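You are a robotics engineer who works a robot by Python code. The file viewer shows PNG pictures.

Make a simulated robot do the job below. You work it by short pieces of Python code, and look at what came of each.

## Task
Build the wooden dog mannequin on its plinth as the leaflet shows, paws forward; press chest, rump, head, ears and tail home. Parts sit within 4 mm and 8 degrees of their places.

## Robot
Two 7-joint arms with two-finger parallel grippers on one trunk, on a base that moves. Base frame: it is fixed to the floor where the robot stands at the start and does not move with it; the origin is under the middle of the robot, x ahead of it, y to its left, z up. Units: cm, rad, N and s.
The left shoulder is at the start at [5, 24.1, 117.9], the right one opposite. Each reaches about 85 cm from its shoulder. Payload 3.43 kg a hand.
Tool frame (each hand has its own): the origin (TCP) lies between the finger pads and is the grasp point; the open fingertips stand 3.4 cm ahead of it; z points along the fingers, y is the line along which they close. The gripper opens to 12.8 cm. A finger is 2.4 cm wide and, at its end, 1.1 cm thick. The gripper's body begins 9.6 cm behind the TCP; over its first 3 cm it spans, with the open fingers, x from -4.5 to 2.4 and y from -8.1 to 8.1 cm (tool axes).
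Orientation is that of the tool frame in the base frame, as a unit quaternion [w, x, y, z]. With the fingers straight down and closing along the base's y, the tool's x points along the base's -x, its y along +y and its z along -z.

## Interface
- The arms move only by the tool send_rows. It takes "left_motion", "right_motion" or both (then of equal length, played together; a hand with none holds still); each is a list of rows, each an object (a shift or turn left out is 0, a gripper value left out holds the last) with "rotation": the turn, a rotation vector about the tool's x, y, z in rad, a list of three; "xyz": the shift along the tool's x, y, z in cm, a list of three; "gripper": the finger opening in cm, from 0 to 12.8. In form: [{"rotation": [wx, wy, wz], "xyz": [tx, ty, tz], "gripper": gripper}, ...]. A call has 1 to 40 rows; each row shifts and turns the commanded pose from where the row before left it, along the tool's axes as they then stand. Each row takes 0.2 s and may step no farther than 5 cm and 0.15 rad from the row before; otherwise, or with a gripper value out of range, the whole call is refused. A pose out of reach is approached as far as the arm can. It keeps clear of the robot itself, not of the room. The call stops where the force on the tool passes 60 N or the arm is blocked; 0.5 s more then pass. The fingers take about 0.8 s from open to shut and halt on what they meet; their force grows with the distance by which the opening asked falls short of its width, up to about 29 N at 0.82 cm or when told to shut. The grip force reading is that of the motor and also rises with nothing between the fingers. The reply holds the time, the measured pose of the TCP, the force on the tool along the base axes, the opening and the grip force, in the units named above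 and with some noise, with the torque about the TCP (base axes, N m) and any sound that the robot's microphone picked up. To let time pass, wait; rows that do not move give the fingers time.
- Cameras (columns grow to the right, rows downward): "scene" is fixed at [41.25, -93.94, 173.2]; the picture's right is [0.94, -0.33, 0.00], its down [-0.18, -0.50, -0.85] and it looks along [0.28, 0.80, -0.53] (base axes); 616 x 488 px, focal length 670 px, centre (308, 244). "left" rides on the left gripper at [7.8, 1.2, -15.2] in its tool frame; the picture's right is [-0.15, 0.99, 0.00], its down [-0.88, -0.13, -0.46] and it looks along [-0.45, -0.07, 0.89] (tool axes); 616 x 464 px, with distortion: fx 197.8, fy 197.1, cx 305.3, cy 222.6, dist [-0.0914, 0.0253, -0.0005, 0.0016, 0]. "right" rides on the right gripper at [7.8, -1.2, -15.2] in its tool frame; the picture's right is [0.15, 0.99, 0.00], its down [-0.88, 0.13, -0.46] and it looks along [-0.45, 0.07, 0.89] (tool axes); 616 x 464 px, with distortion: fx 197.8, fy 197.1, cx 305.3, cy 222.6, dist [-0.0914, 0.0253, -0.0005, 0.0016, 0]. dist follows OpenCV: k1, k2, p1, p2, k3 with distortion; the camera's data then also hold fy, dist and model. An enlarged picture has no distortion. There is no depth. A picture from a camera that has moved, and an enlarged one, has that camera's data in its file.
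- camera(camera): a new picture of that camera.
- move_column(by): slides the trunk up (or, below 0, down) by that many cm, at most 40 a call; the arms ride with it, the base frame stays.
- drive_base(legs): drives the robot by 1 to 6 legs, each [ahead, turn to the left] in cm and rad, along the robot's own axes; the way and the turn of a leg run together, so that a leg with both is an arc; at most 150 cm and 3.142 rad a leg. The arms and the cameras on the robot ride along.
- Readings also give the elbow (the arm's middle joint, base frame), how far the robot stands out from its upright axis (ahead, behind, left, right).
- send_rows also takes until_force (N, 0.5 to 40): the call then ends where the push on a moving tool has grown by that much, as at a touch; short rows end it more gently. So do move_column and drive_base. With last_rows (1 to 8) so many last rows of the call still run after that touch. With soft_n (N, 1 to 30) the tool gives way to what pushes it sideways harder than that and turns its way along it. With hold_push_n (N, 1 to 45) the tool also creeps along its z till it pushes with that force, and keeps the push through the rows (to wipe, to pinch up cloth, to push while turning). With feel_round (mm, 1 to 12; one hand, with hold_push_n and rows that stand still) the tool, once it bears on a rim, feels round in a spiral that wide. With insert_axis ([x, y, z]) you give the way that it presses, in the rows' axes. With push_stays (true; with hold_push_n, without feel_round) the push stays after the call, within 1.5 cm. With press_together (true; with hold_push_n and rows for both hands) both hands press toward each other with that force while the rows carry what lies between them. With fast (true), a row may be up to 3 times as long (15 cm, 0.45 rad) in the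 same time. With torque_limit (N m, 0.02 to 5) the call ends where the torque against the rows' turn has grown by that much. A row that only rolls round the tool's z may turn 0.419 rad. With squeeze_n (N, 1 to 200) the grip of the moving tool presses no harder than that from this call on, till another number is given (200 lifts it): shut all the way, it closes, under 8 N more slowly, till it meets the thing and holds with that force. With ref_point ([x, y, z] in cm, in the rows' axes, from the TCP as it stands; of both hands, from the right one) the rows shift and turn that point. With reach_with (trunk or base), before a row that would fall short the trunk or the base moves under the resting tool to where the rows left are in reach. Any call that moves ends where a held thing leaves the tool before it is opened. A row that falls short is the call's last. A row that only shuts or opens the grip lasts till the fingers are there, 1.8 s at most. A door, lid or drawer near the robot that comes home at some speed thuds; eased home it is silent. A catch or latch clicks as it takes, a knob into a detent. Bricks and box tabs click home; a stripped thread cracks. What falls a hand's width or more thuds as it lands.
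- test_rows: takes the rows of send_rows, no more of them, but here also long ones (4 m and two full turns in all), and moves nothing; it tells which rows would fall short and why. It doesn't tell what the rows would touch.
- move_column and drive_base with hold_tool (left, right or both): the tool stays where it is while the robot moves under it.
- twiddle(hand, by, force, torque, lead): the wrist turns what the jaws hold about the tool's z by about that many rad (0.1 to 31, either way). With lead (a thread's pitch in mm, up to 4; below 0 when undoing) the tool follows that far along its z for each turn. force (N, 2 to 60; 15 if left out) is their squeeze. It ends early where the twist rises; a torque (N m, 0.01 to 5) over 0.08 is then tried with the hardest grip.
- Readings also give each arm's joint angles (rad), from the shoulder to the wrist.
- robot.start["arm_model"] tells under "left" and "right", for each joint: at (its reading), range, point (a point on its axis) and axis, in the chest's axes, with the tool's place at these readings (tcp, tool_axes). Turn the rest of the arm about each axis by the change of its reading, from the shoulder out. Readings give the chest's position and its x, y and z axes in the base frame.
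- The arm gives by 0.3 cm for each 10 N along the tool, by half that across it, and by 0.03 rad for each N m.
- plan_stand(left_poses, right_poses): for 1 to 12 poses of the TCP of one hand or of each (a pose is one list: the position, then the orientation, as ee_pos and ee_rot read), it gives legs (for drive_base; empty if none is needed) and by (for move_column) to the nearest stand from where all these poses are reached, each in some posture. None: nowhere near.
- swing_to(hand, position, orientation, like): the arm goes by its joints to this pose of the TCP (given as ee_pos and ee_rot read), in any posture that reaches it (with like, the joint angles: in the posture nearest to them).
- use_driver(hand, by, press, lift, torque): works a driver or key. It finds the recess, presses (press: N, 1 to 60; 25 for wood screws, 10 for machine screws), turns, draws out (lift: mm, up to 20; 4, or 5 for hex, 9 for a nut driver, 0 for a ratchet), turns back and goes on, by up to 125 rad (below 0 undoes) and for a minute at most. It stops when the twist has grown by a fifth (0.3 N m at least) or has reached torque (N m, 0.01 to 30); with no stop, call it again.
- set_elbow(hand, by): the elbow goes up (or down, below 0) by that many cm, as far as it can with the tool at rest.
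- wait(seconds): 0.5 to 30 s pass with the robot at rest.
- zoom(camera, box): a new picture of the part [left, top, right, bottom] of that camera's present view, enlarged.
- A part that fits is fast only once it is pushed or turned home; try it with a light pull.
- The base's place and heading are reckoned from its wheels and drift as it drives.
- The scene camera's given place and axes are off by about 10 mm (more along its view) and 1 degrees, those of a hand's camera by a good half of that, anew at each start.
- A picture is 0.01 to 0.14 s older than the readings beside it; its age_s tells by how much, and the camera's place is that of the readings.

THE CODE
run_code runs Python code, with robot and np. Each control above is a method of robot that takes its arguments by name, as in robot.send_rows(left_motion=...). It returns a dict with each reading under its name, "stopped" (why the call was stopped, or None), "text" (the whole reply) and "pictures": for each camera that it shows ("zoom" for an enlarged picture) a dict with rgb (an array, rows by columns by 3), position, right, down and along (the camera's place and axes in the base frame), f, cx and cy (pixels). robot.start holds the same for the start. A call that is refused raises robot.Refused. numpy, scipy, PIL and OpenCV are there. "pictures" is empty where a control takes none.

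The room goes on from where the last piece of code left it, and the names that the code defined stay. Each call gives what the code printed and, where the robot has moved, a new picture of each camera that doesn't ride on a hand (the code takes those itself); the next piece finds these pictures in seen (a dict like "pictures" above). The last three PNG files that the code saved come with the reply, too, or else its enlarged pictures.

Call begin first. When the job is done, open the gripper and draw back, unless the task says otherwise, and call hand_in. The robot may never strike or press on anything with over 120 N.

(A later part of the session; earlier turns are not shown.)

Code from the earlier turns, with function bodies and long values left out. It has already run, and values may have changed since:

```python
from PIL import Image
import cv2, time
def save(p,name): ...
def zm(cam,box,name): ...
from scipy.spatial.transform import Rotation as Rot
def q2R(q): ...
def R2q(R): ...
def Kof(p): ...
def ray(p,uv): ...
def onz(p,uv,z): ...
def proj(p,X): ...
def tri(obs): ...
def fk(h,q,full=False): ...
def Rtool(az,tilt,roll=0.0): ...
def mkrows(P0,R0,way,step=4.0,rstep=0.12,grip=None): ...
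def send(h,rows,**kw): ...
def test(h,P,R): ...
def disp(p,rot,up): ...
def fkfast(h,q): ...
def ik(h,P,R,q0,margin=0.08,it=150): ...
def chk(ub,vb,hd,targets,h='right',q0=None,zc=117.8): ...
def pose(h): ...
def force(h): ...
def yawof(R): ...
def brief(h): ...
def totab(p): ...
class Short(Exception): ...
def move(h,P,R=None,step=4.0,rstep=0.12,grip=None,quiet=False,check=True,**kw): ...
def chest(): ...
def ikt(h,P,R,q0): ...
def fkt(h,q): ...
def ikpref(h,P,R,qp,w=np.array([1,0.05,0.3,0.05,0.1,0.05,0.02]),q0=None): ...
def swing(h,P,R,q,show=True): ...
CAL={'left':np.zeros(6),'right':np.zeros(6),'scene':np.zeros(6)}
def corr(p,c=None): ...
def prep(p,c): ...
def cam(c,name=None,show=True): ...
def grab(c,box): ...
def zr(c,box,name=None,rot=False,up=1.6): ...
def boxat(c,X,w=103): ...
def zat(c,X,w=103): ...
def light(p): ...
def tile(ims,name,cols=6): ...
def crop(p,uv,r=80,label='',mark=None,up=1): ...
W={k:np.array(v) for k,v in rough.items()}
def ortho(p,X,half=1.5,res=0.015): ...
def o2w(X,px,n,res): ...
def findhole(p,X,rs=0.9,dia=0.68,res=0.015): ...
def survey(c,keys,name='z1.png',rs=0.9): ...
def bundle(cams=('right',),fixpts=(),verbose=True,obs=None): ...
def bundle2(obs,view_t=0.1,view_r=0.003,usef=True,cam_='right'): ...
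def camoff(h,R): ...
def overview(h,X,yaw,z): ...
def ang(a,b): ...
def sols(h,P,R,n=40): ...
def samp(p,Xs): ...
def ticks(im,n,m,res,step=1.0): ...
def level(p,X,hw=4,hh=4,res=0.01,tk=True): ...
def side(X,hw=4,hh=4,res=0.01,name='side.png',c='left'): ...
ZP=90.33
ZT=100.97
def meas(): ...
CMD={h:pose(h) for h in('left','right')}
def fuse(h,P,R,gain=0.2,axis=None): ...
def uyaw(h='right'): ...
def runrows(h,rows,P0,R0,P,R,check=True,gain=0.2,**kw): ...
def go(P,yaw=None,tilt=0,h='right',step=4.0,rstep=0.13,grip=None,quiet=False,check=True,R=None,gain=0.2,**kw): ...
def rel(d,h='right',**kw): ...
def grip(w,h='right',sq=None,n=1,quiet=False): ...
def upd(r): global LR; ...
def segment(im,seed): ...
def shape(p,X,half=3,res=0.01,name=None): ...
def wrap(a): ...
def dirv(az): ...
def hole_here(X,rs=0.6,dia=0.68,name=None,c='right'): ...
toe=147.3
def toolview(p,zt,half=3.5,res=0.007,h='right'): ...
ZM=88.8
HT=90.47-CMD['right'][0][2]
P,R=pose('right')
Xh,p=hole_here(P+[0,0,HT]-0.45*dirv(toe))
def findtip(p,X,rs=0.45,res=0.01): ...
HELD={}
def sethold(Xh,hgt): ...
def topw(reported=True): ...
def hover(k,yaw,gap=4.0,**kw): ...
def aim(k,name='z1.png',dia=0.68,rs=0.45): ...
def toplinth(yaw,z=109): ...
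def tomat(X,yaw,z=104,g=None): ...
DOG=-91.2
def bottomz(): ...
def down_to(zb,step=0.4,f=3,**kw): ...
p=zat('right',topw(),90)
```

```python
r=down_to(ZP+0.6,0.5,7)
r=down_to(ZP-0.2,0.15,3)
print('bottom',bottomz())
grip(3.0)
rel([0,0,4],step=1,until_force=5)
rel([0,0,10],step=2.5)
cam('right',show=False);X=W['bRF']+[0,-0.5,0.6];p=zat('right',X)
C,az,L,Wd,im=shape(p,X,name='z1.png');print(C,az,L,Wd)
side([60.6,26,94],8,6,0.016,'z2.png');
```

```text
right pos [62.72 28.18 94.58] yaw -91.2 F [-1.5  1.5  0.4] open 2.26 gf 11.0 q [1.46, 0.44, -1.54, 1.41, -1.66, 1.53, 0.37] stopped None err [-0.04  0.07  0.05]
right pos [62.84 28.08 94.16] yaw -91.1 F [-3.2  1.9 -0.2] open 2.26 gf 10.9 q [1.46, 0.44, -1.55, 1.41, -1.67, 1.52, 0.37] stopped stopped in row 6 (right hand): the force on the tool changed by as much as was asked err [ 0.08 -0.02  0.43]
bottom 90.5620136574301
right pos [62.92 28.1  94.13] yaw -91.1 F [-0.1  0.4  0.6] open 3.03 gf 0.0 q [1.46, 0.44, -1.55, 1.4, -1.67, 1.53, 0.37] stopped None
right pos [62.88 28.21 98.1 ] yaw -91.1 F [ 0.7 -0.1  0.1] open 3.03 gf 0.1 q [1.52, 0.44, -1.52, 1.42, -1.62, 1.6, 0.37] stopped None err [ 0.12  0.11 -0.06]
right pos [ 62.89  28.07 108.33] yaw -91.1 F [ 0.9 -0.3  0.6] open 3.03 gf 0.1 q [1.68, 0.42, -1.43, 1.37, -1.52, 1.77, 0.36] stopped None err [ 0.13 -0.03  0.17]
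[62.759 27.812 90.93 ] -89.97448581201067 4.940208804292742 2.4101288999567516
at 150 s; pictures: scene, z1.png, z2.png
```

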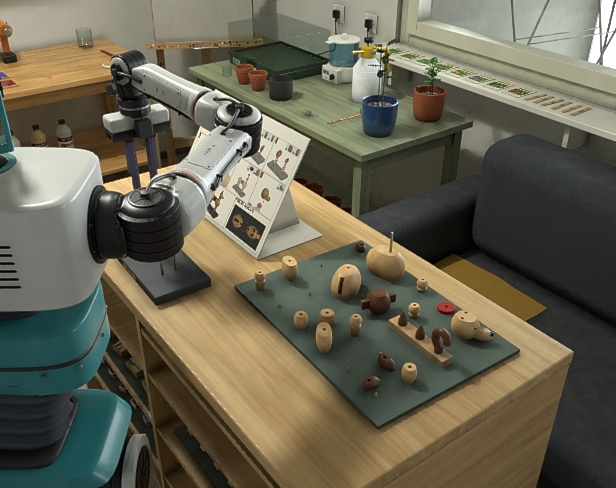

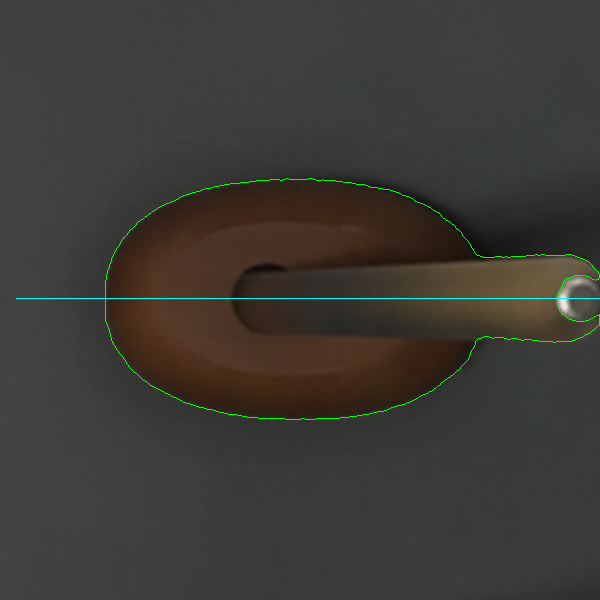

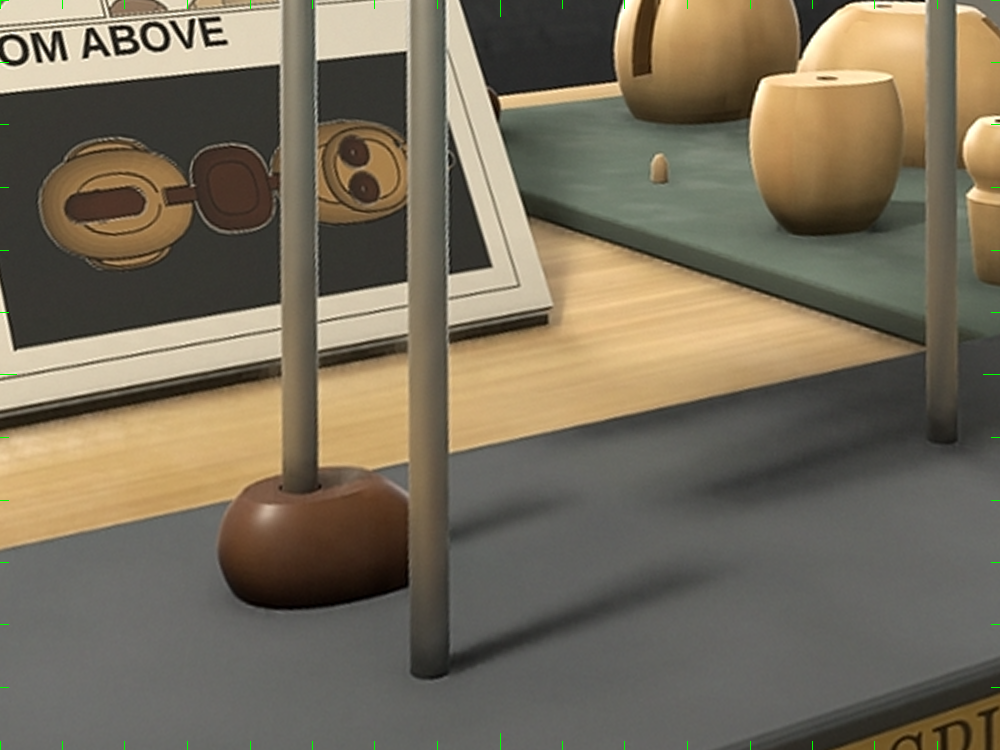

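```python
def topview(k,yaw,z=101,dz=-1.05,name='z1.png',half=3):
    P,_=overview('right',W[k],yaw,z);go(P,yaw,quiet=True)
    cam('right',show=False);p=zat('right',W[k]);b=findhole(p,W[k],0.6)
    C,az,L,Wd,im=shape(p,W[k]+[0,0,dz],half=half,name=name)
    v=C-b[1];
    if v[:2]@dirv(az)[:2]<0: az=wrap(az+180)
    print(k,'hole',b[1].round(2),'centre',C.round(2),'az %.1f L %.2f W %.2f'%(az,L,Wd),'off %.2f'%(v[:2]@dirv(az)[:2]))
    return az
def approach(k,yaw,off,opening,ztcp,zh=None,dia=0.68):
    """stand over part k, centre on its hole + off, go down to ztcp"""
    X=W[k];Cc=X+off;zh=zh or max(X[2]+4.9,ztcp+2.5)
    P=CMD['right'][0]
    go([Cc[0],Cc[1],max(P[2],100)],yaw,grip=opening,quiet=True)
    go([Cc[0],Cc[1],zh],yaw,quiet=True,step=3)
    Xh,p=hole_here(X,dia=dia)
    if Xh is None: raise Exception('part not found')
    d=Xh+off-pose('right')[0];d[2]=ztcp-CMD['right'][0][2]
    rel([d[0],d[1],-0.5],quiet=True)
    r=rel([0,0,d[2]+0.5],step=0.5,until_force=3.5)
    if r['stopped']: raise Exception('touch on the way down')
    Xh,p=hole_here(X,dia=dia)
    e=Xh+off-pose('right')[0];e[2]=0;print('centring error',e.round(2))
    if np.linalg.norm(e)>0.15:
        rel(e,quiet=True);Xh,p=hole_here(X,dia=dia)
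    return Xh
def take(k,Xh,hgt,sq=12,lift=5,name='z2.png',dia=0.68):
    off=Xh-pose('right')[0]
    grip(0,sq=sq,n=2)
    off[2]=W[k][2]-(CMD['right'][0][2]+pose('right')[0][2])/2
    r=rel([0,0,1.6],step=0.4,until_force=12,quiet=True)
    if r['stopped']: raise Exception('stuck on the peg')
    rel([0,0,lift-1.6])
    P,R=pose('right');X2,p=hole_here(P+off,dia=dia)
    Image.fromarray(toolview(p,-off[2],3.5,0.01)).save(name)
    sethold(X2,hgt)
tomat([80,-33],-84,g=6)
toe=topview('pawB',-84)
```

```text
pawB hole [ 80.02 -33.75  90.44] centre [ 80.08 -34.29  89.39] az -83.2 L 3.87 W 2.38 off 0.54
at 157 s; pictures: scene, z1.png
```

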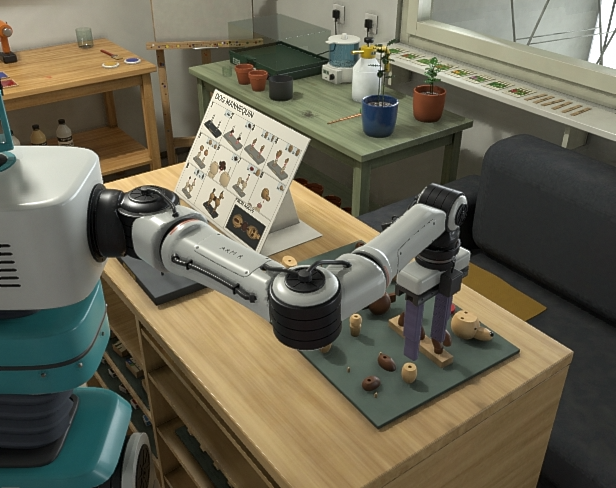

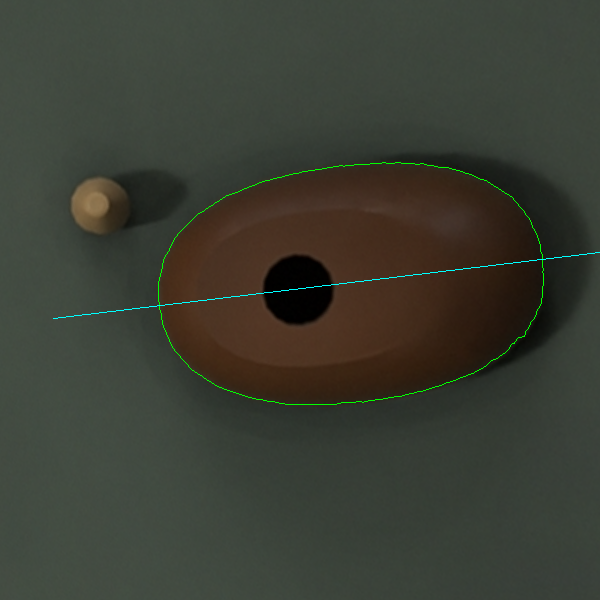

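```python
Xh=approach('pawB',toe,0.5*dirv(toe),4.0,ZM+3.4+0.25)
take('pawB',Xh,1.65)
toplinth(DOG)
hover('tRN',DOG,4.0)
d=aim('tRN')
```

```text
hole [ 79.93 -33.67  90.44] dia 0.681 rel tcp [-0.1   0.36 -4.84]
right pos [ 79.88 -34.4   92.6 ] yaw -83.3 F [0.5 0.  0.6] open 3.97 gf 0.0 q [1.64, 2.32, -1.81, 1.88, -1.68, 1.4, -1.16] stopped None err [-0.07 -0.04  0.15]
hole [ 79.94 -33.85  90.44] dia 0.681 rel tcp [ 0.06  0.54 -2.16]
centring error [0.12 0.05 0.  ]
right pos [ 79.89 -34.39  92.6 ] yaw -83.3 F [ 0.4  0.2 -0.3] open 2.3 gf 10.9 q [1.64, 2.32, -1.81, 1.88, -1.68, 1.4, -1.16] stopped None
right pos [ 79.91 -34.28  97.48] yaw -83.3 F [-0.5  0.8  0. ] open 2.3 gf 11.0 q [1.58, 2.34, -1.62, 1.91, -1.59, 1.53, -1.16] stopped None err [-0.04  0.08  0.03]
hole [ 79.84 -33.77  95.39] dia 0.681 rel tcp [-0.07  0.5  -2.09]
held top (tool) [ 0.52 -0.02  2.09]
right pos [ 58.85  28.17 108.65] yaw -91.1 F [ 0.5 -0.2  0. ] open 2.3 gf 10.9 q [1.68, 0.37, -1.43, 1.43, -1.49, 1.76, 0.47] stopped None err [ 0.06  0.07 -0.06]
tip [ 58.76  28.62 100.97] score 21.0 vs stored [-0.02  0.    0.  ] | hole shift [-0.03 -0.13  0.  ] dia 0.692 | need [-0.04  0.07  0.  ]
at 172 s; pictures: scene, z2.png, z1.png
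```

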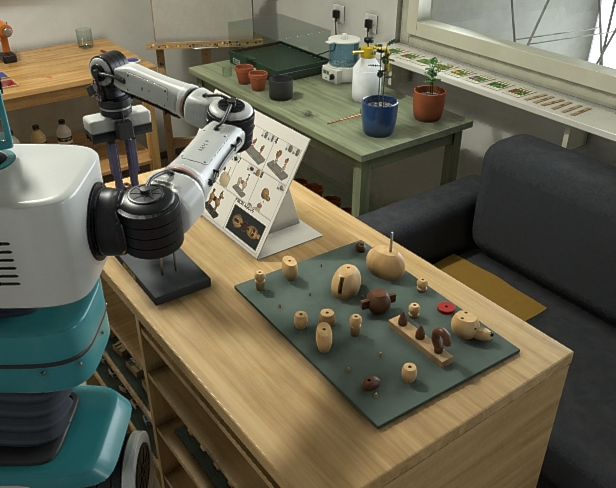

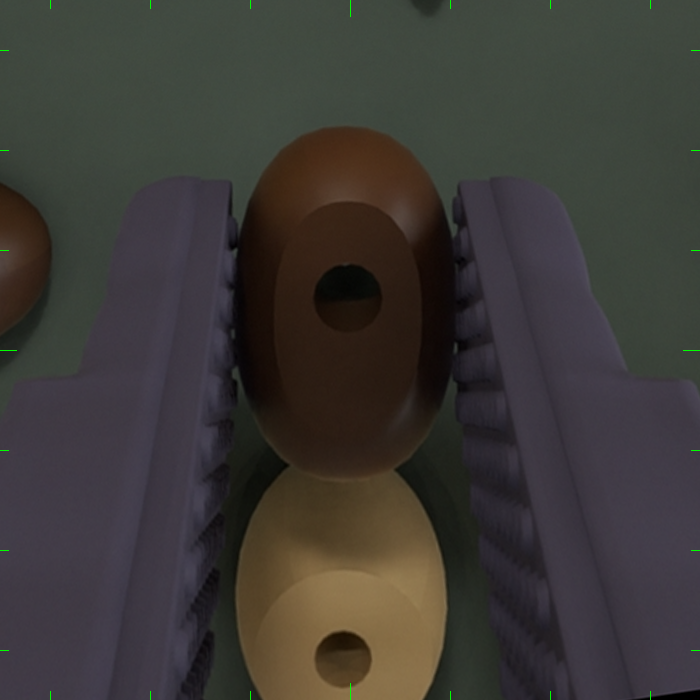

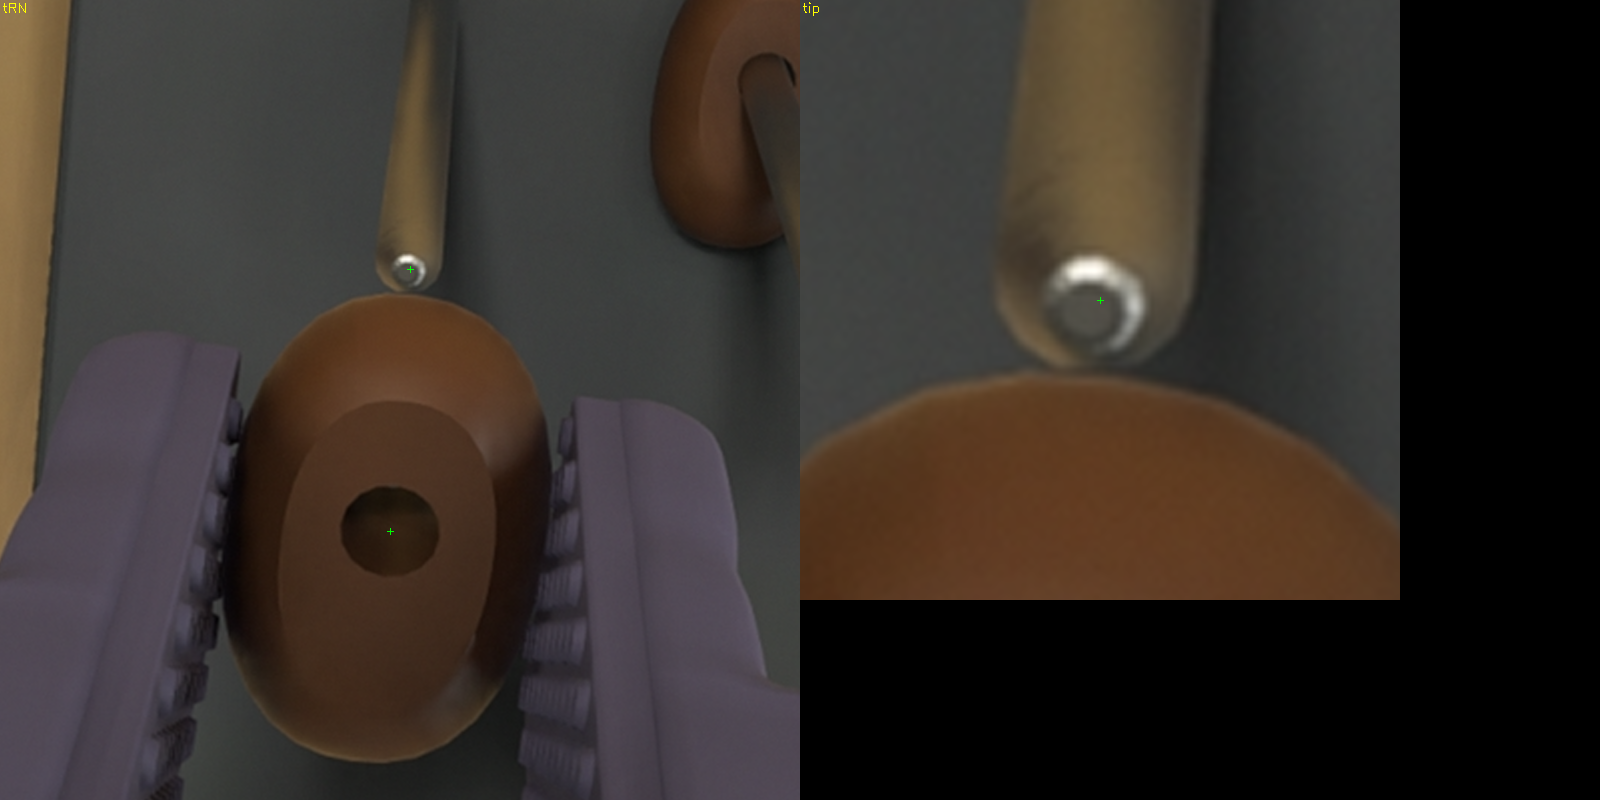

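```python
def mount():
    p=cam('right',show=False);P,R=pose('right');print('mount',(R.T@(p['pos0']-P)).round(3),Rot.from_matrix(R.T@p['R0']).as_rotvec(degrees=True).round(2))
mount();upd(robot.wait(seconds=0.5));print(brief('right'));mount()
d=aim('tRN',None)
rel([d[0]-0.03,d[1]-0.03,ZT+0.5-bottomz()],step=1.5);mount()
r=down_to(ZT-2.2,0.25,3);mount()
print('bottom',bottomz(),LR['right_moment'])
cam('right',show=False);p=zat('right',topw(),90);save(disp(p,False,1.2),'z1.png')
```

```text
mount [  7.744  -1.247 -15.395] [-22.41 -19.27  80.04]
right pos [ 58.84  28.18 108.64] yaw -91.1 F [0.8 0.6 1. ] open 2.3 gf 10.8 q [1.68, 0.37, -1.43, 1.43, -1.49, 1.76, 0.47] stopped None
mount [  7.773  -1.239 -15.385] [-22.44 -19.37  80.  ]
tip [ 58.76  28.6  100.97] score 19.9 vs stored [-0.02 -0.02  0.  ] | hole shift [-0.03 -0.13  0.  ] dia 0.692 | need [-0.03  0.04  0.  ]
right pos [ 58.75  28.24 105.25] yaw -91.1 F [-0.3  0.3 -1. ] open 2.3 gf 10.9 q [1.62, 0.38, -1.46, 1.46, -1.53, 1.71, 0.48] stopped None err [0.01 0.12 0.04]
mount [  7.743  -1.205 -14.975] [-22.52 -19.27  79.9 ]
right pos [ 58.64  28.15 102.57] yaw -91.1 F [-0.3  0.4  0.6] open 2.3 gf 11.0 q [1.58, 0.39, -1.48, 1.47, -1.57, 1.66, 0.48] stopped None err [-0.09  0.03  0.06]
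mount [  7.72   -1.129 -15.085] [-22.42 -19.17  79.95]
bottom 98.77 [0.01, 0.0, -0.01]
at 176 s; pictures: scene, z1.png
```

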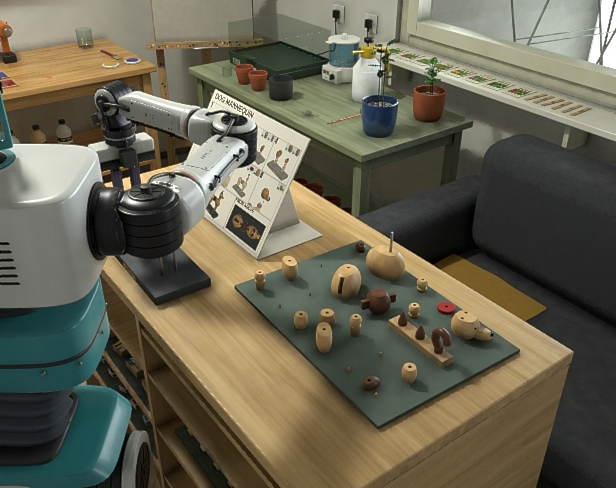

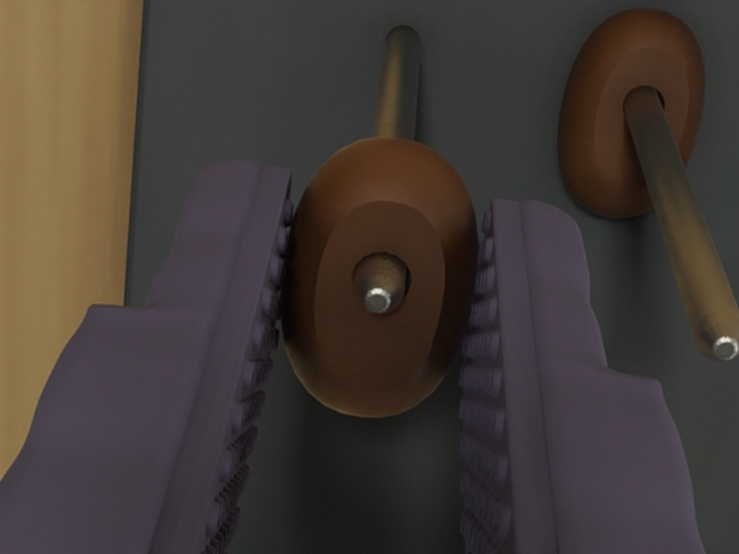

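```python
MT={};MR={}
for h,s in(('left',1),('right',-1)):
    MT[h]=np.array([7.8,1.2*s,-15.2]);MR[h]=Rot.from_matrix(np.array([[-0.146*s,0.9893,0],[-0.8806,-0.1302*s,-0.4555],[-0.4507,-0.066*s,0.8902]]).T).as_matrix()
print(Rot.from_matrix(MR['right']).as_rotvec(degrees=True))
def prep(p,c):
    q=totab(p);q['cam']=c;q['pos0']=q['position'].copy()
    q['R0']=Rot.from_matrix(np.c_[q['right'],q['down'],q['along']]).as_matrix()
    if c in CMD:
        P,R=CMD[c];pos=P+R@MT[c];q['rep']=q['pos0']-pos
        if np.linalg.norm(q['rep'])>0.6: print('  (camera differs from tracked pose by',q['rep'].round(2),')')
        else: q['pos0']=pos;q['R0']=R@MR[c]
    return corr(q)
def toolview(p,zt,half=3.5,res=0.007,h='right'):
    P,R=CMD[h];n=int(round(2*half/res));a=(np.arange(n)-(n-1)/2)*res
    Xs=P+R[:,2]*zt+a[None,:,None]*R[:,1]-a[:,None,None]*R[:,0]
    return ticks(samp(p,Xs),n,n,res)
def TCP(): return CMD['right'][0].copy()
def hole_here(X,rs=0.6,dia=0.68,name=None,c='right'):
    cam(c,show=False);p=zat(c,X);b=findhole(p,X,rs,dia)
    if name: Image.fromarray(crop(p,proj(p,X),220,'',b[0] if b else None,2)).save(name)
    if b is None: print('no hole found');return None,p
    print('hole',b[1].round(2),'dia %.3f'%b[2],'rel tcp',(b[1]-TCP()).round(2))
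    return b[1],p
def sethold(Xh,hgt):
    P,R=CMD['right'];HELD['top']=R.T@(Xh-P);HELD['h']=hgt;print('held top (tool)',HELD['top'].round(2))
def topw(reported=False):
    P,R=CMD['right'];return P+R@HELD['top']
def approach(k,yaw,off,opening,ztcp,zh=None,dia=0.68,ztr=103):
    X=W[k];Cc=X+off;zh=zh or max(X[2]+4.9,ztcp+2.5)
    go([Cc[0],Cc[1],max(TCP()[2],ztr)],yaw,grip=opening,quiet=True)
    go([Cc[0],Cc[1],zh],yaw,quiet=True,step=3)
    Xh,p=hole_here(X,dia=dia)
    if Xh is None: raise Exception('part not found')
    d=Xh+off-TCP();d[2]=ztcp-TCP()[2]
    rel([d[0],d[1],-0.5],quiet=True)
    r=rel([0,0,d[2]+0.5],step=0.5,until_force=3.5)
    if r['stopped']: raise Exception('touch on the way down')
    Xh,p=hole_here(X,dia=dia)
    e=Xh+off-TCP();e[2]=0;print('centring error',e.round(2))
    if np.linalg.norm(e)>0.14:
        rel(e,quiet=True);Xh,p=hole_here(X,dia=dia)
    return Xh
def take(k,Xh,hgt,sq=12,lift=5,name='z2.png',dia=0.68):
    off=Xh-TCP()
    grip(0,sq=sq,n=2)
    r=rel([0,0,1.6],step=0.4,until_force=12,quiet=True)
    if r['stopped']: raise Exception('stuck on the peg')
    rel([0,0,lift-1.6])
    X2,p=hole_here(TCP()+off,dia=dia)
    Image.fromarray(toolview(p,-off[2],3.5,0.01)).save(name)
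    sethold(X2,hgt)
def seat(zs,op,up=None):
    r=down_to(zs+0.6,0.5,8,quiet=True)
    if r['stopped']: raise Exception('stopped on the way')
    r=down_to(zs-0.1,0.15,3)
    print('bottom %.2f seat %.2f'%(bottomz(),zs))
    grip(op)
    r=rel([0,0,3],step=1,until_force=5,quiet=True)
    go([*TCP()[:2],up or 108],step=2.5,quiet=True)
seat(ZP,2.85)
grip(4.4)
cam('right',show=False);P,R=CMD['right'];p=zat('right',P+R[:,2]*3.4,110);Image.fromarray(toolview(p,3.4)).save('z1.png')
X=(W['bRF']+W['bRN'])/2+[0,-0.5,0.6];p=zat('right',X);Image.fromarray(ortho(p,X,4.5,0.012)).save('z2.png')
```

```text
[-22.313 -19.284  79.965]
right pos [58.77 28.1  94.04] yaw -91.1 F [-0.2 -0.3  2.5] open 2.3 gf 10.9 q [1.47, 0.39, -1.58, 1.46, -1.66, 1.51, 0.48] stopped None err [ 0.04 -0.02  0.07]
bottom 90.23 seat 90.33
right pos [58.81 28.13 93.99] yaw -91.1 F [ 0.2 -0.7  0. ] open 2.88 gf 0.1 q [1.47, 0.39, -1.58, 1.47, -1.66, 1.51, 0.48] stopped None
right pos [ 58.86  28.06 108.07] yaw -91.1 F [ 0.1 -0.   0. ] open 4.39 gf 0.1 q [1.68, 0.38, -1.45, 1.44, -1.48, 1.74, 0.48] stopped None
at 186 s; pictures: scene, z1.png, z2.png
```

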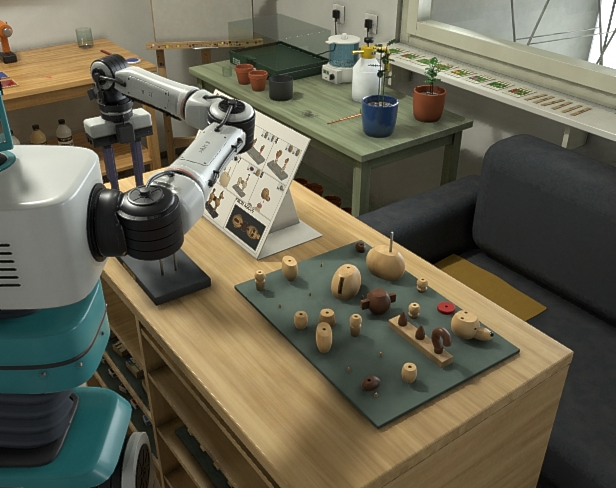

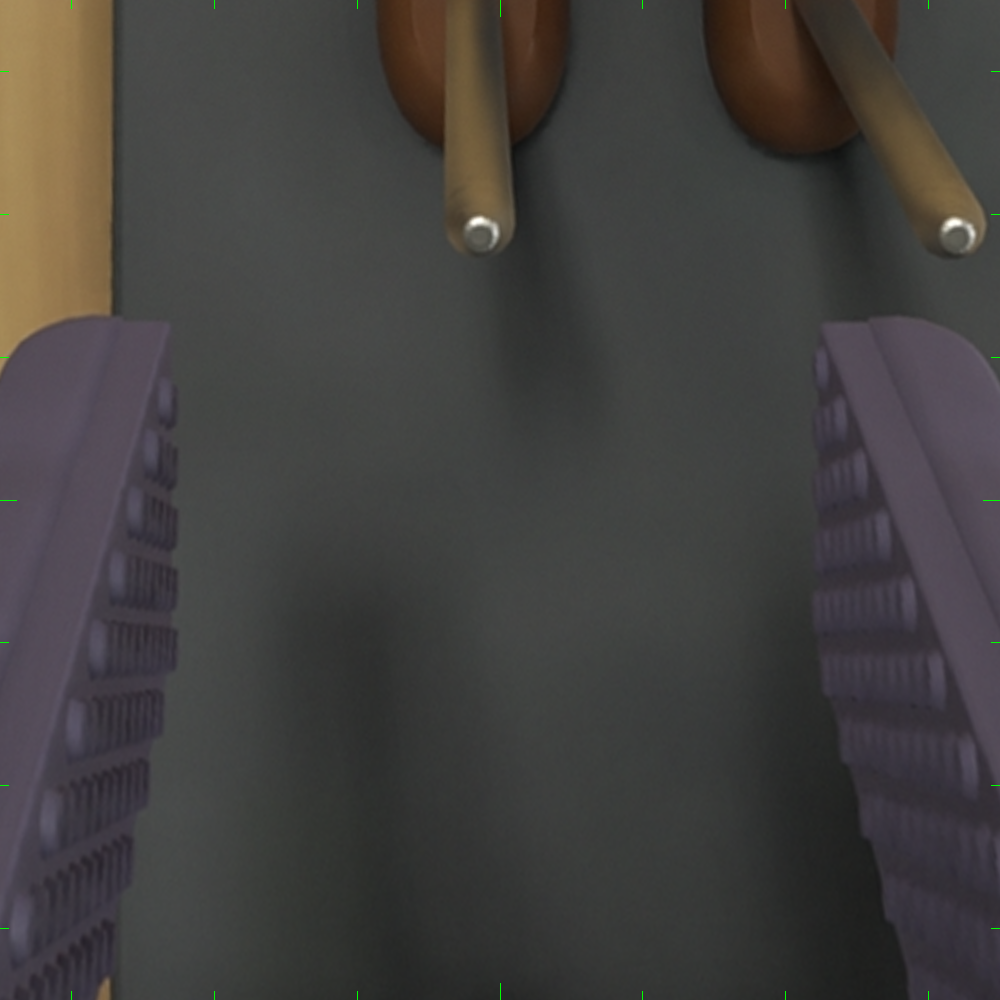

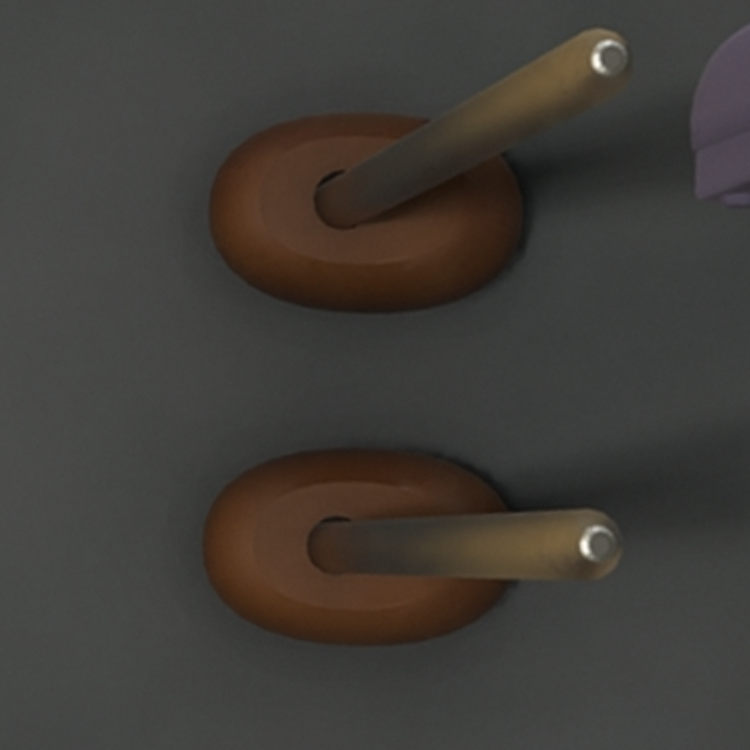

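```python
CAL['right'][:3]+=MR['right'].T@np.array([-0.04,0.028,0])
tomat([76,-34],-85,g=5.6)
toe=topview('pawC',-85)
Xh=approach('pawC',toe-90,0.54*dirv(toe),5.4,ZM+3.4+0.12)
Image.fromarray(toolview(zat('right',Xh),TCP()[2]-ZM-0.6,4,0.01)).save('z2.png')
```

```text
pawC hole [ 73.63 -36.79  90.43] centre [ 74.16 -36.77  89.38] az 3.2 L 3.85 W 2.38 off 0.53
hole [ 73.59 -36.75  90.43] dia 0.682 rel tcp [-0.61 -0.05 -4.89]
right pos [ 74.21 -36.7   92.35] yaw -86.7 F [0.3 0.7 0. ] open 5.39 gf 0.0 q [1.66, 2.53, -1.82, 2.03, -1.73, 1.43, -1.16] stopped None err [0.09 0.01 0.03]
hole [ 73.62 -36.73  90.43] dia 0.683 rel tcp [-0.5  -0.01 -1.89]
centring error [0.04 0.02 0.  ]
at 197 s; pictures: scene, z1.png, z2.png
```

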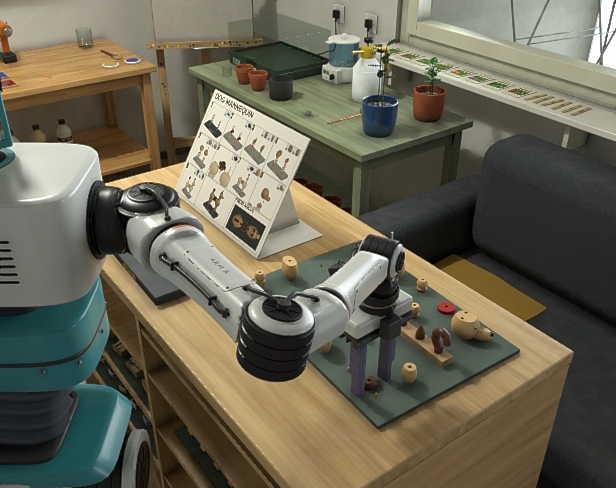

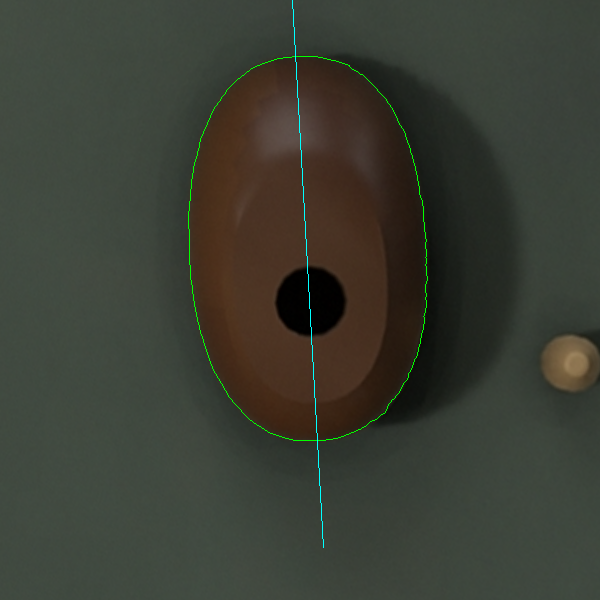

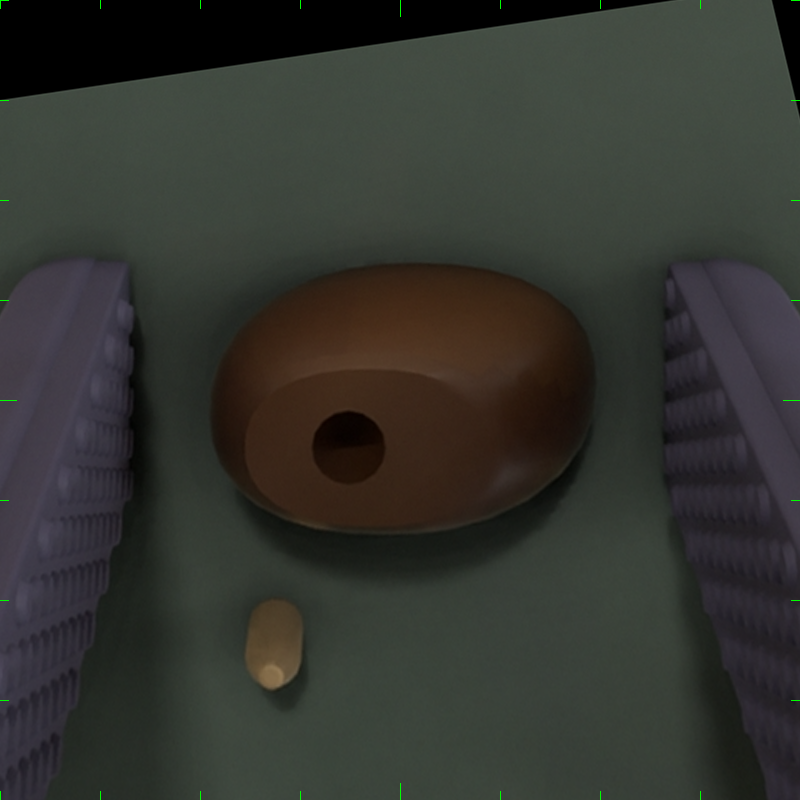

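```python
r=rel([0,0,-0.4],step=0.1,until_force=1.8)
print(TCP())
Xh,p=hole_here(W['pawC'])
take('pawC',Xh,1.63,sq=10)
```

```text
right pos [ 74.21 -36.69  92.33] yaw -86.7 F [0.2 0.9 0.3] open 5.39 gf 0.6 q [1.65, 2.53, -1.82, 2.03, -1.72, 1.42, -1.16] stopped stopped in row 2 (right hand): the force on the tool changed by as much as was asked err [0.08 0.03 0.41]
[ 74.126 -36.716  92.33 ]
hole [ 73.62 -36.76  90.43] dia 0.685 rel tcp [-0.5  -0.05 -1.9 ]
right pos [ 74.22 -36.69  92.33] yaw -86.7 F [-0.6 -0.4  0.3] open 3.78 gf 8.8 q [1.65, 2.53, -1.82, 2.03, -1.72, 1.41, -1.15] stopped None
right pos [ 74.14 -36.76  97.32] yaw -86.6 F [-0.5 -0.2  0. ] open 3.78 gf 8.3 q [1.52, 2.54, -1.65, 2.06, -1.58, 1.46, -1.15] stopped None err [ 0.01 -0.05 -0.01]
hole [ 73.55 -36.76  95.43] dia 0.685 rel tcp [-0.58 -0.05 -1.9 ]
held top (tool) [-0.01 -0.58  1.9 ]
at 202 s; pictures: scene, z2.png
```

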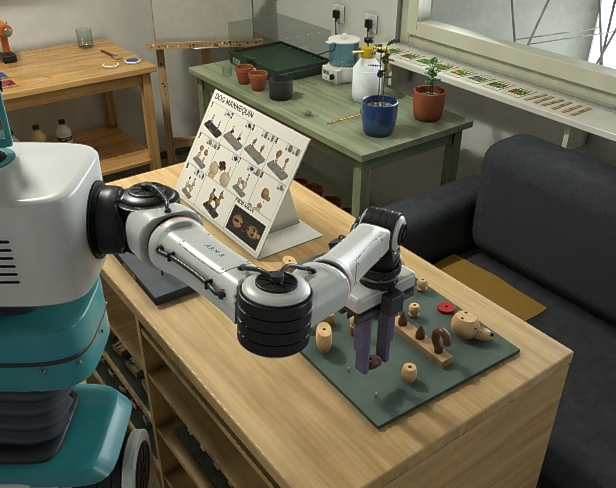

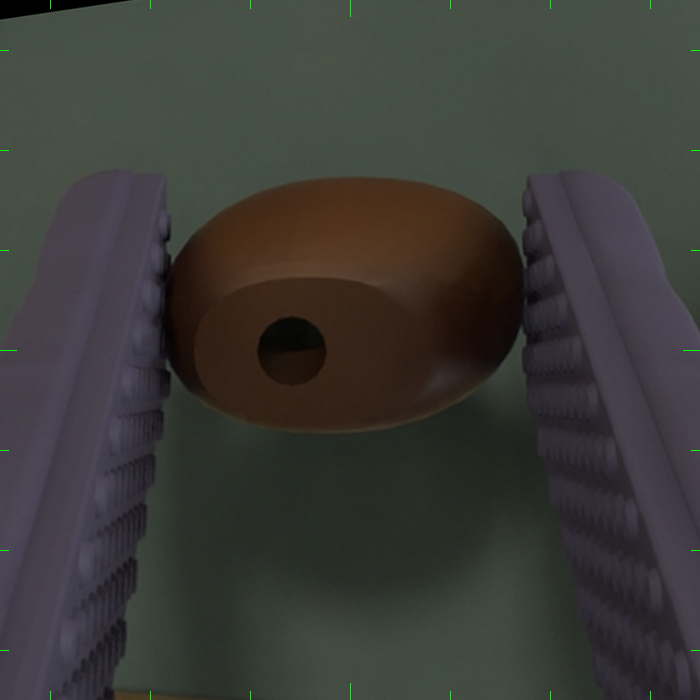

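```python
toplinth(DOG-90)
hover('tFF',DOG-90,4.0)
d=aim('tFF')
side(W['tFF']+[0,0,2.5],4,4,0.01,'z2.png');
```

```text
right pos [ 61.99  13.99 108.37] yaw 179.0 F [ 0.1 -1.3 -0.9] open 3.78 gf 8.1 q [1.62, 0.82, -1.32, 1.97, -1.42, 1.82, 2.14] stopped None err [-0.09  0.02 -0.13]
tip [ 62.06  14.63 100.97] score 23.2 vs stored [-0.02  0.09  0.  ] | hole shift [-0.01 -0.    0.  ] dia 0.686 | need [0.   0.08 0.  ]
at 208 s; pictures: scene, z1.png, z2.png
```

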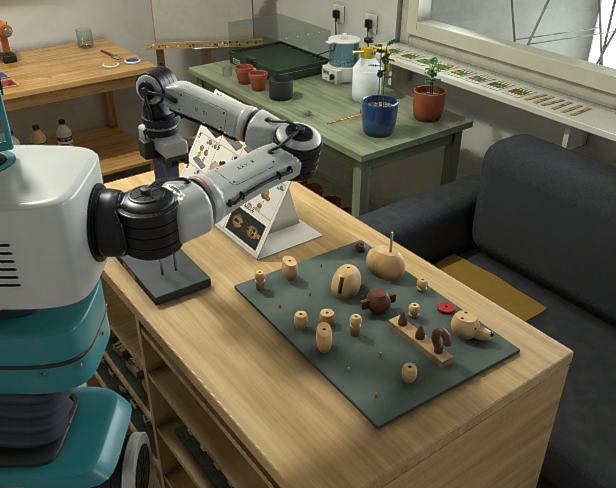

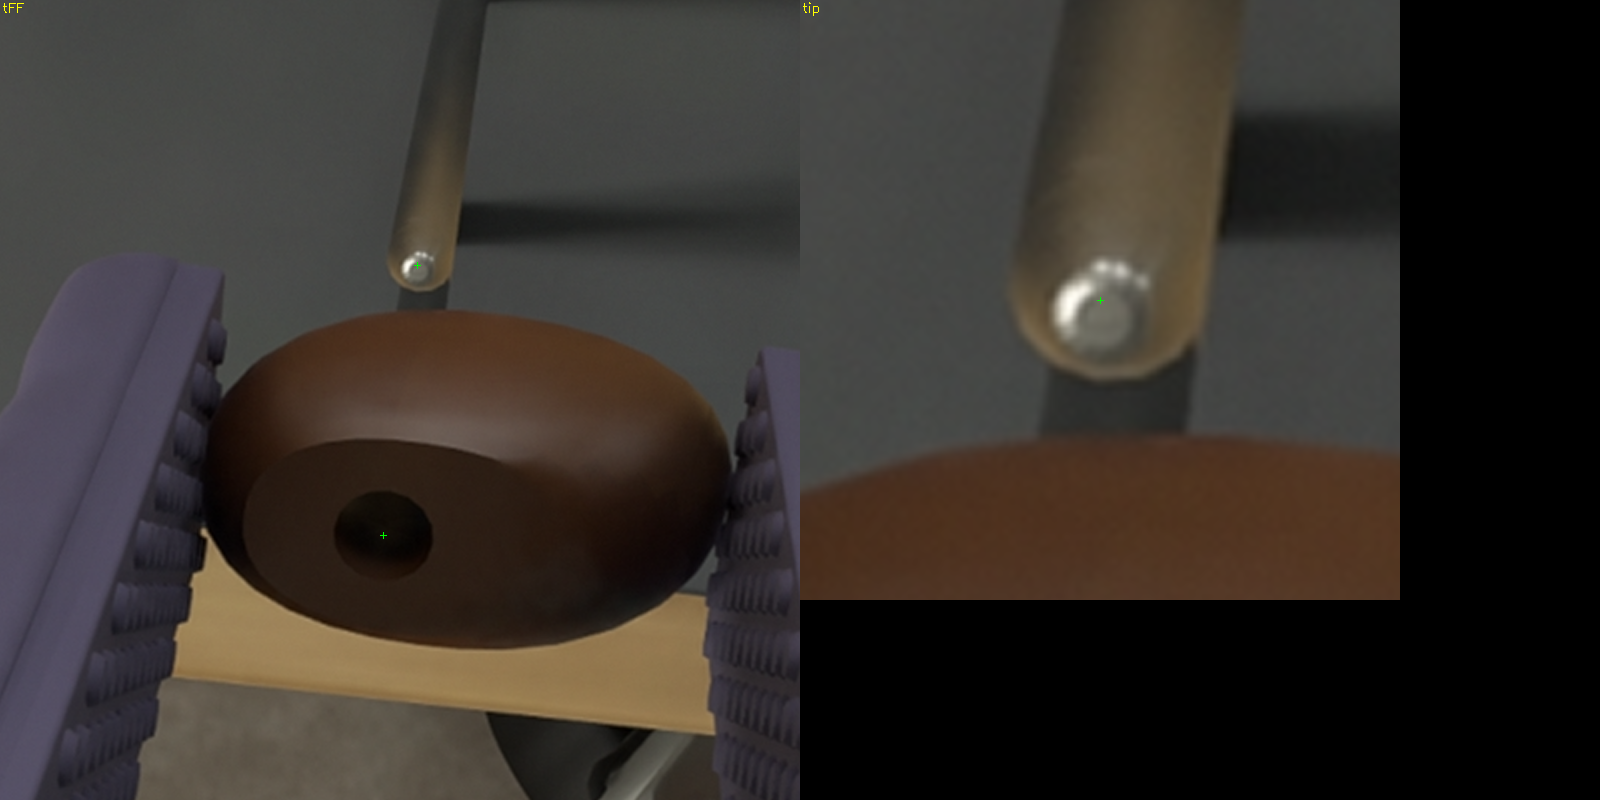

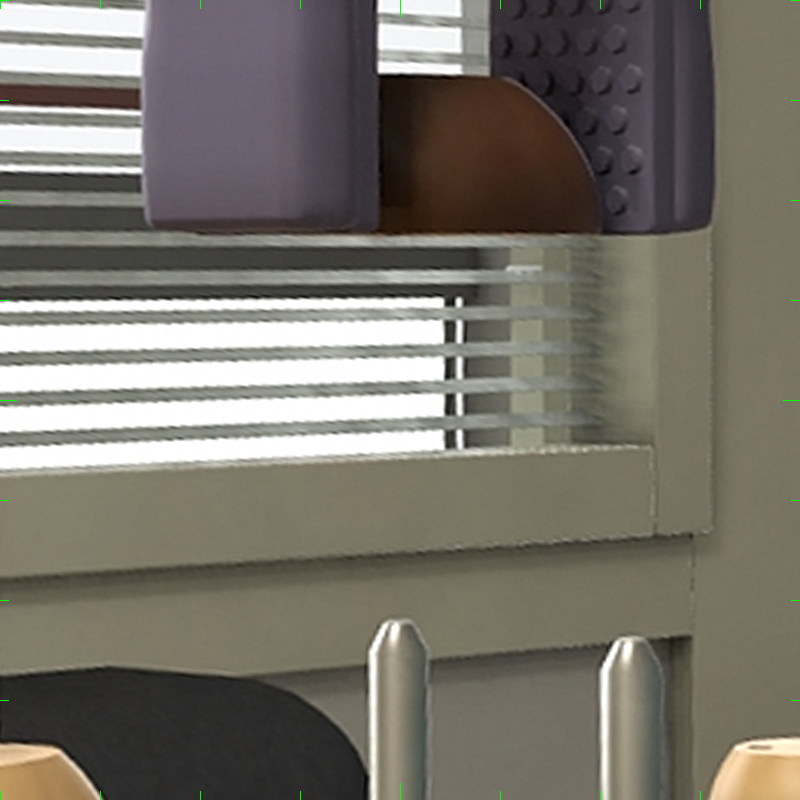

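```python
_ft=findtip
def findtip(p,X,rs=0.45):
    uv,Xw,s=_ft(p,X,rs);d=Xw-p['position'];d[2]=0;Xw=Xw+0.04*d/np.linalg.norm(d);return proj(p,Xw),Xw,s
def thread(k,d,depth=2.2,name='z1.png'):
    zt=W[k][2]
    rel([d[0],d[1],zt+0.5-bottomz()],step=1.5,quiet=True)
    r=down_to(zt-depth,0.25,3.2)
    print('bottom %.2f tip %.2f'%(bottomz(),zt),LR['right_moment'])
    if name:
        cam('right',show=False);p=zat('right',topw(),90);save(disp(p,False,1.2),name)
    return not r['stopped']
def pairview(a,b,z,name='z2.png',half=4.5):
    cam('right',show=False);X=(W[a]+W[b])/2+[0,-0.3,0];X[2]=z;p=zat('right',X,120);Image.fromarray(ortho(p,X,half,half/375)).save(name)
d=aim('tFF',None)
if thread('tFF',d):
    seat(ZP,5.0)
    pairview('bFF','bFN',ZP+0.6)
```

```text
tip [ 62.02  14.64 100.97] score 24.0 vs stored [-0.06  0.09  0.  ] | hole shift [-0.01 -0.    0.  ] dia 0.686 | need [-0.04  0.09  0.  ]
right pos [ 62.16  14.04 102.36] yaw 179.0 F [-0.2  0.8  0.2] open 3.78 gf 8.3 q [1.5, 0.84, -1.39, 2.01, -1.56, 1.71, 2.14] stopped None err [ 0.13 -0.02  0.06]
bottom 98.77 tip 100.97 [-0.02, -0.02, 0.0]
right pos [62.16 14.07 93.84] yaw 179.0 F [-0.4 -0.2  1.2] open 3.77 gf 7.8 q [1.38, 0.85, -1.51, 2.0, -1.72, 1.55, 2.12] stopped stopped in row 5 (right hand): the force on the tool changed by as much as was asked err [0.13 0.01 0.08]
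bottom 90.31 seat 90.33
right pos [62.16 14.07 93.84] yaw 179.0 F [-0.2  0.3 -0.7] open 4.97 gf 0.1 q [1.38, 0.85, -1.51, 2.0, -1.72, 1.55, 2.12] stopped None
at 221 s; pictures: scene, z1.png, z2.png
```

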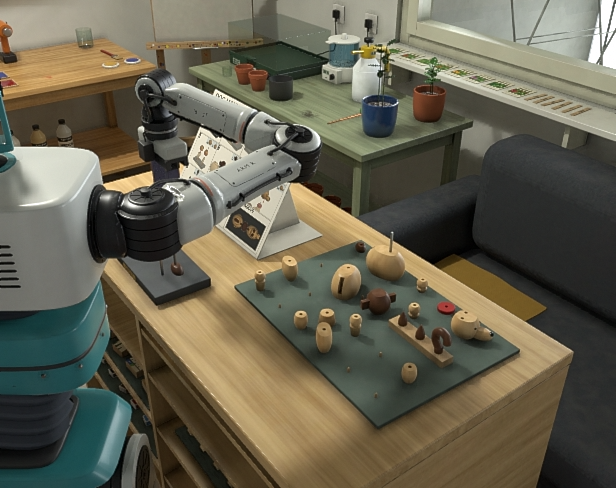

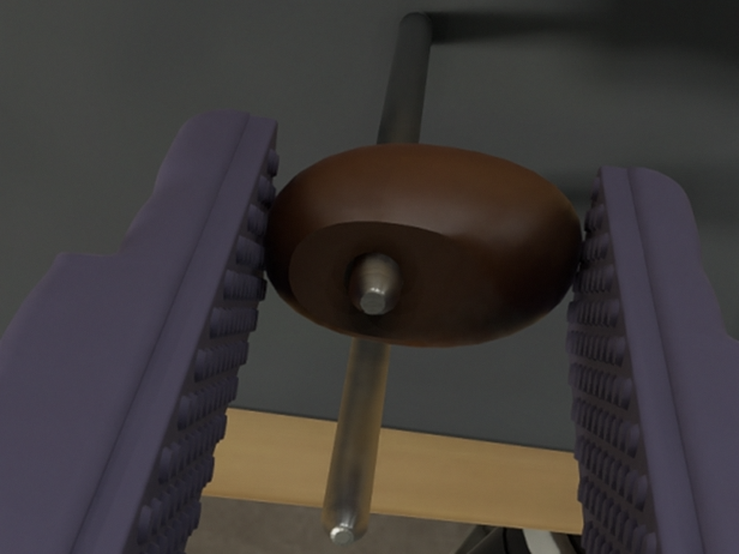

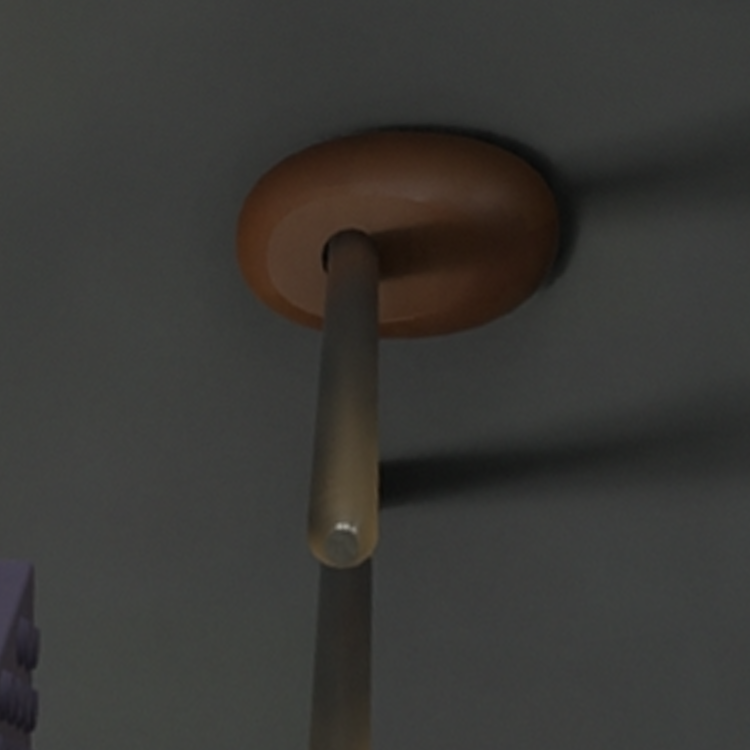

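```python
pl=cam('left');sc=cam('scene',show=False)
print(onz(sc,(258,259),88.2),onz(sc,(322,234),88.4),[onz(sc,(310,141),z) for z in (108,111,114)])
go([64,4,108],-160,quiet=True,grip=5.6);go([72,-5,106],-130,quiet=True)
go([88,-12,106],-90,quiet=True)
toe=topview('pawD',-90,z=105.5)
pr=cam('right')
```

```text
[80.245  8.287 88.2  ] [98.789  7.833 88.4  ] [array([103.429,  18.761, 108.   ]), array([ 99.156,  13.202, 111.   ]), array([ 94.883,   7.643, 114.   ])]
pawD hole [102.08  -0.81  90.45] centre [102.31  -0.32  89.4 ] az 63.5 L 3.87 W 2.44 off 0.54
at 227 s; pictures: scene, left.png, z1.png, right.png
```

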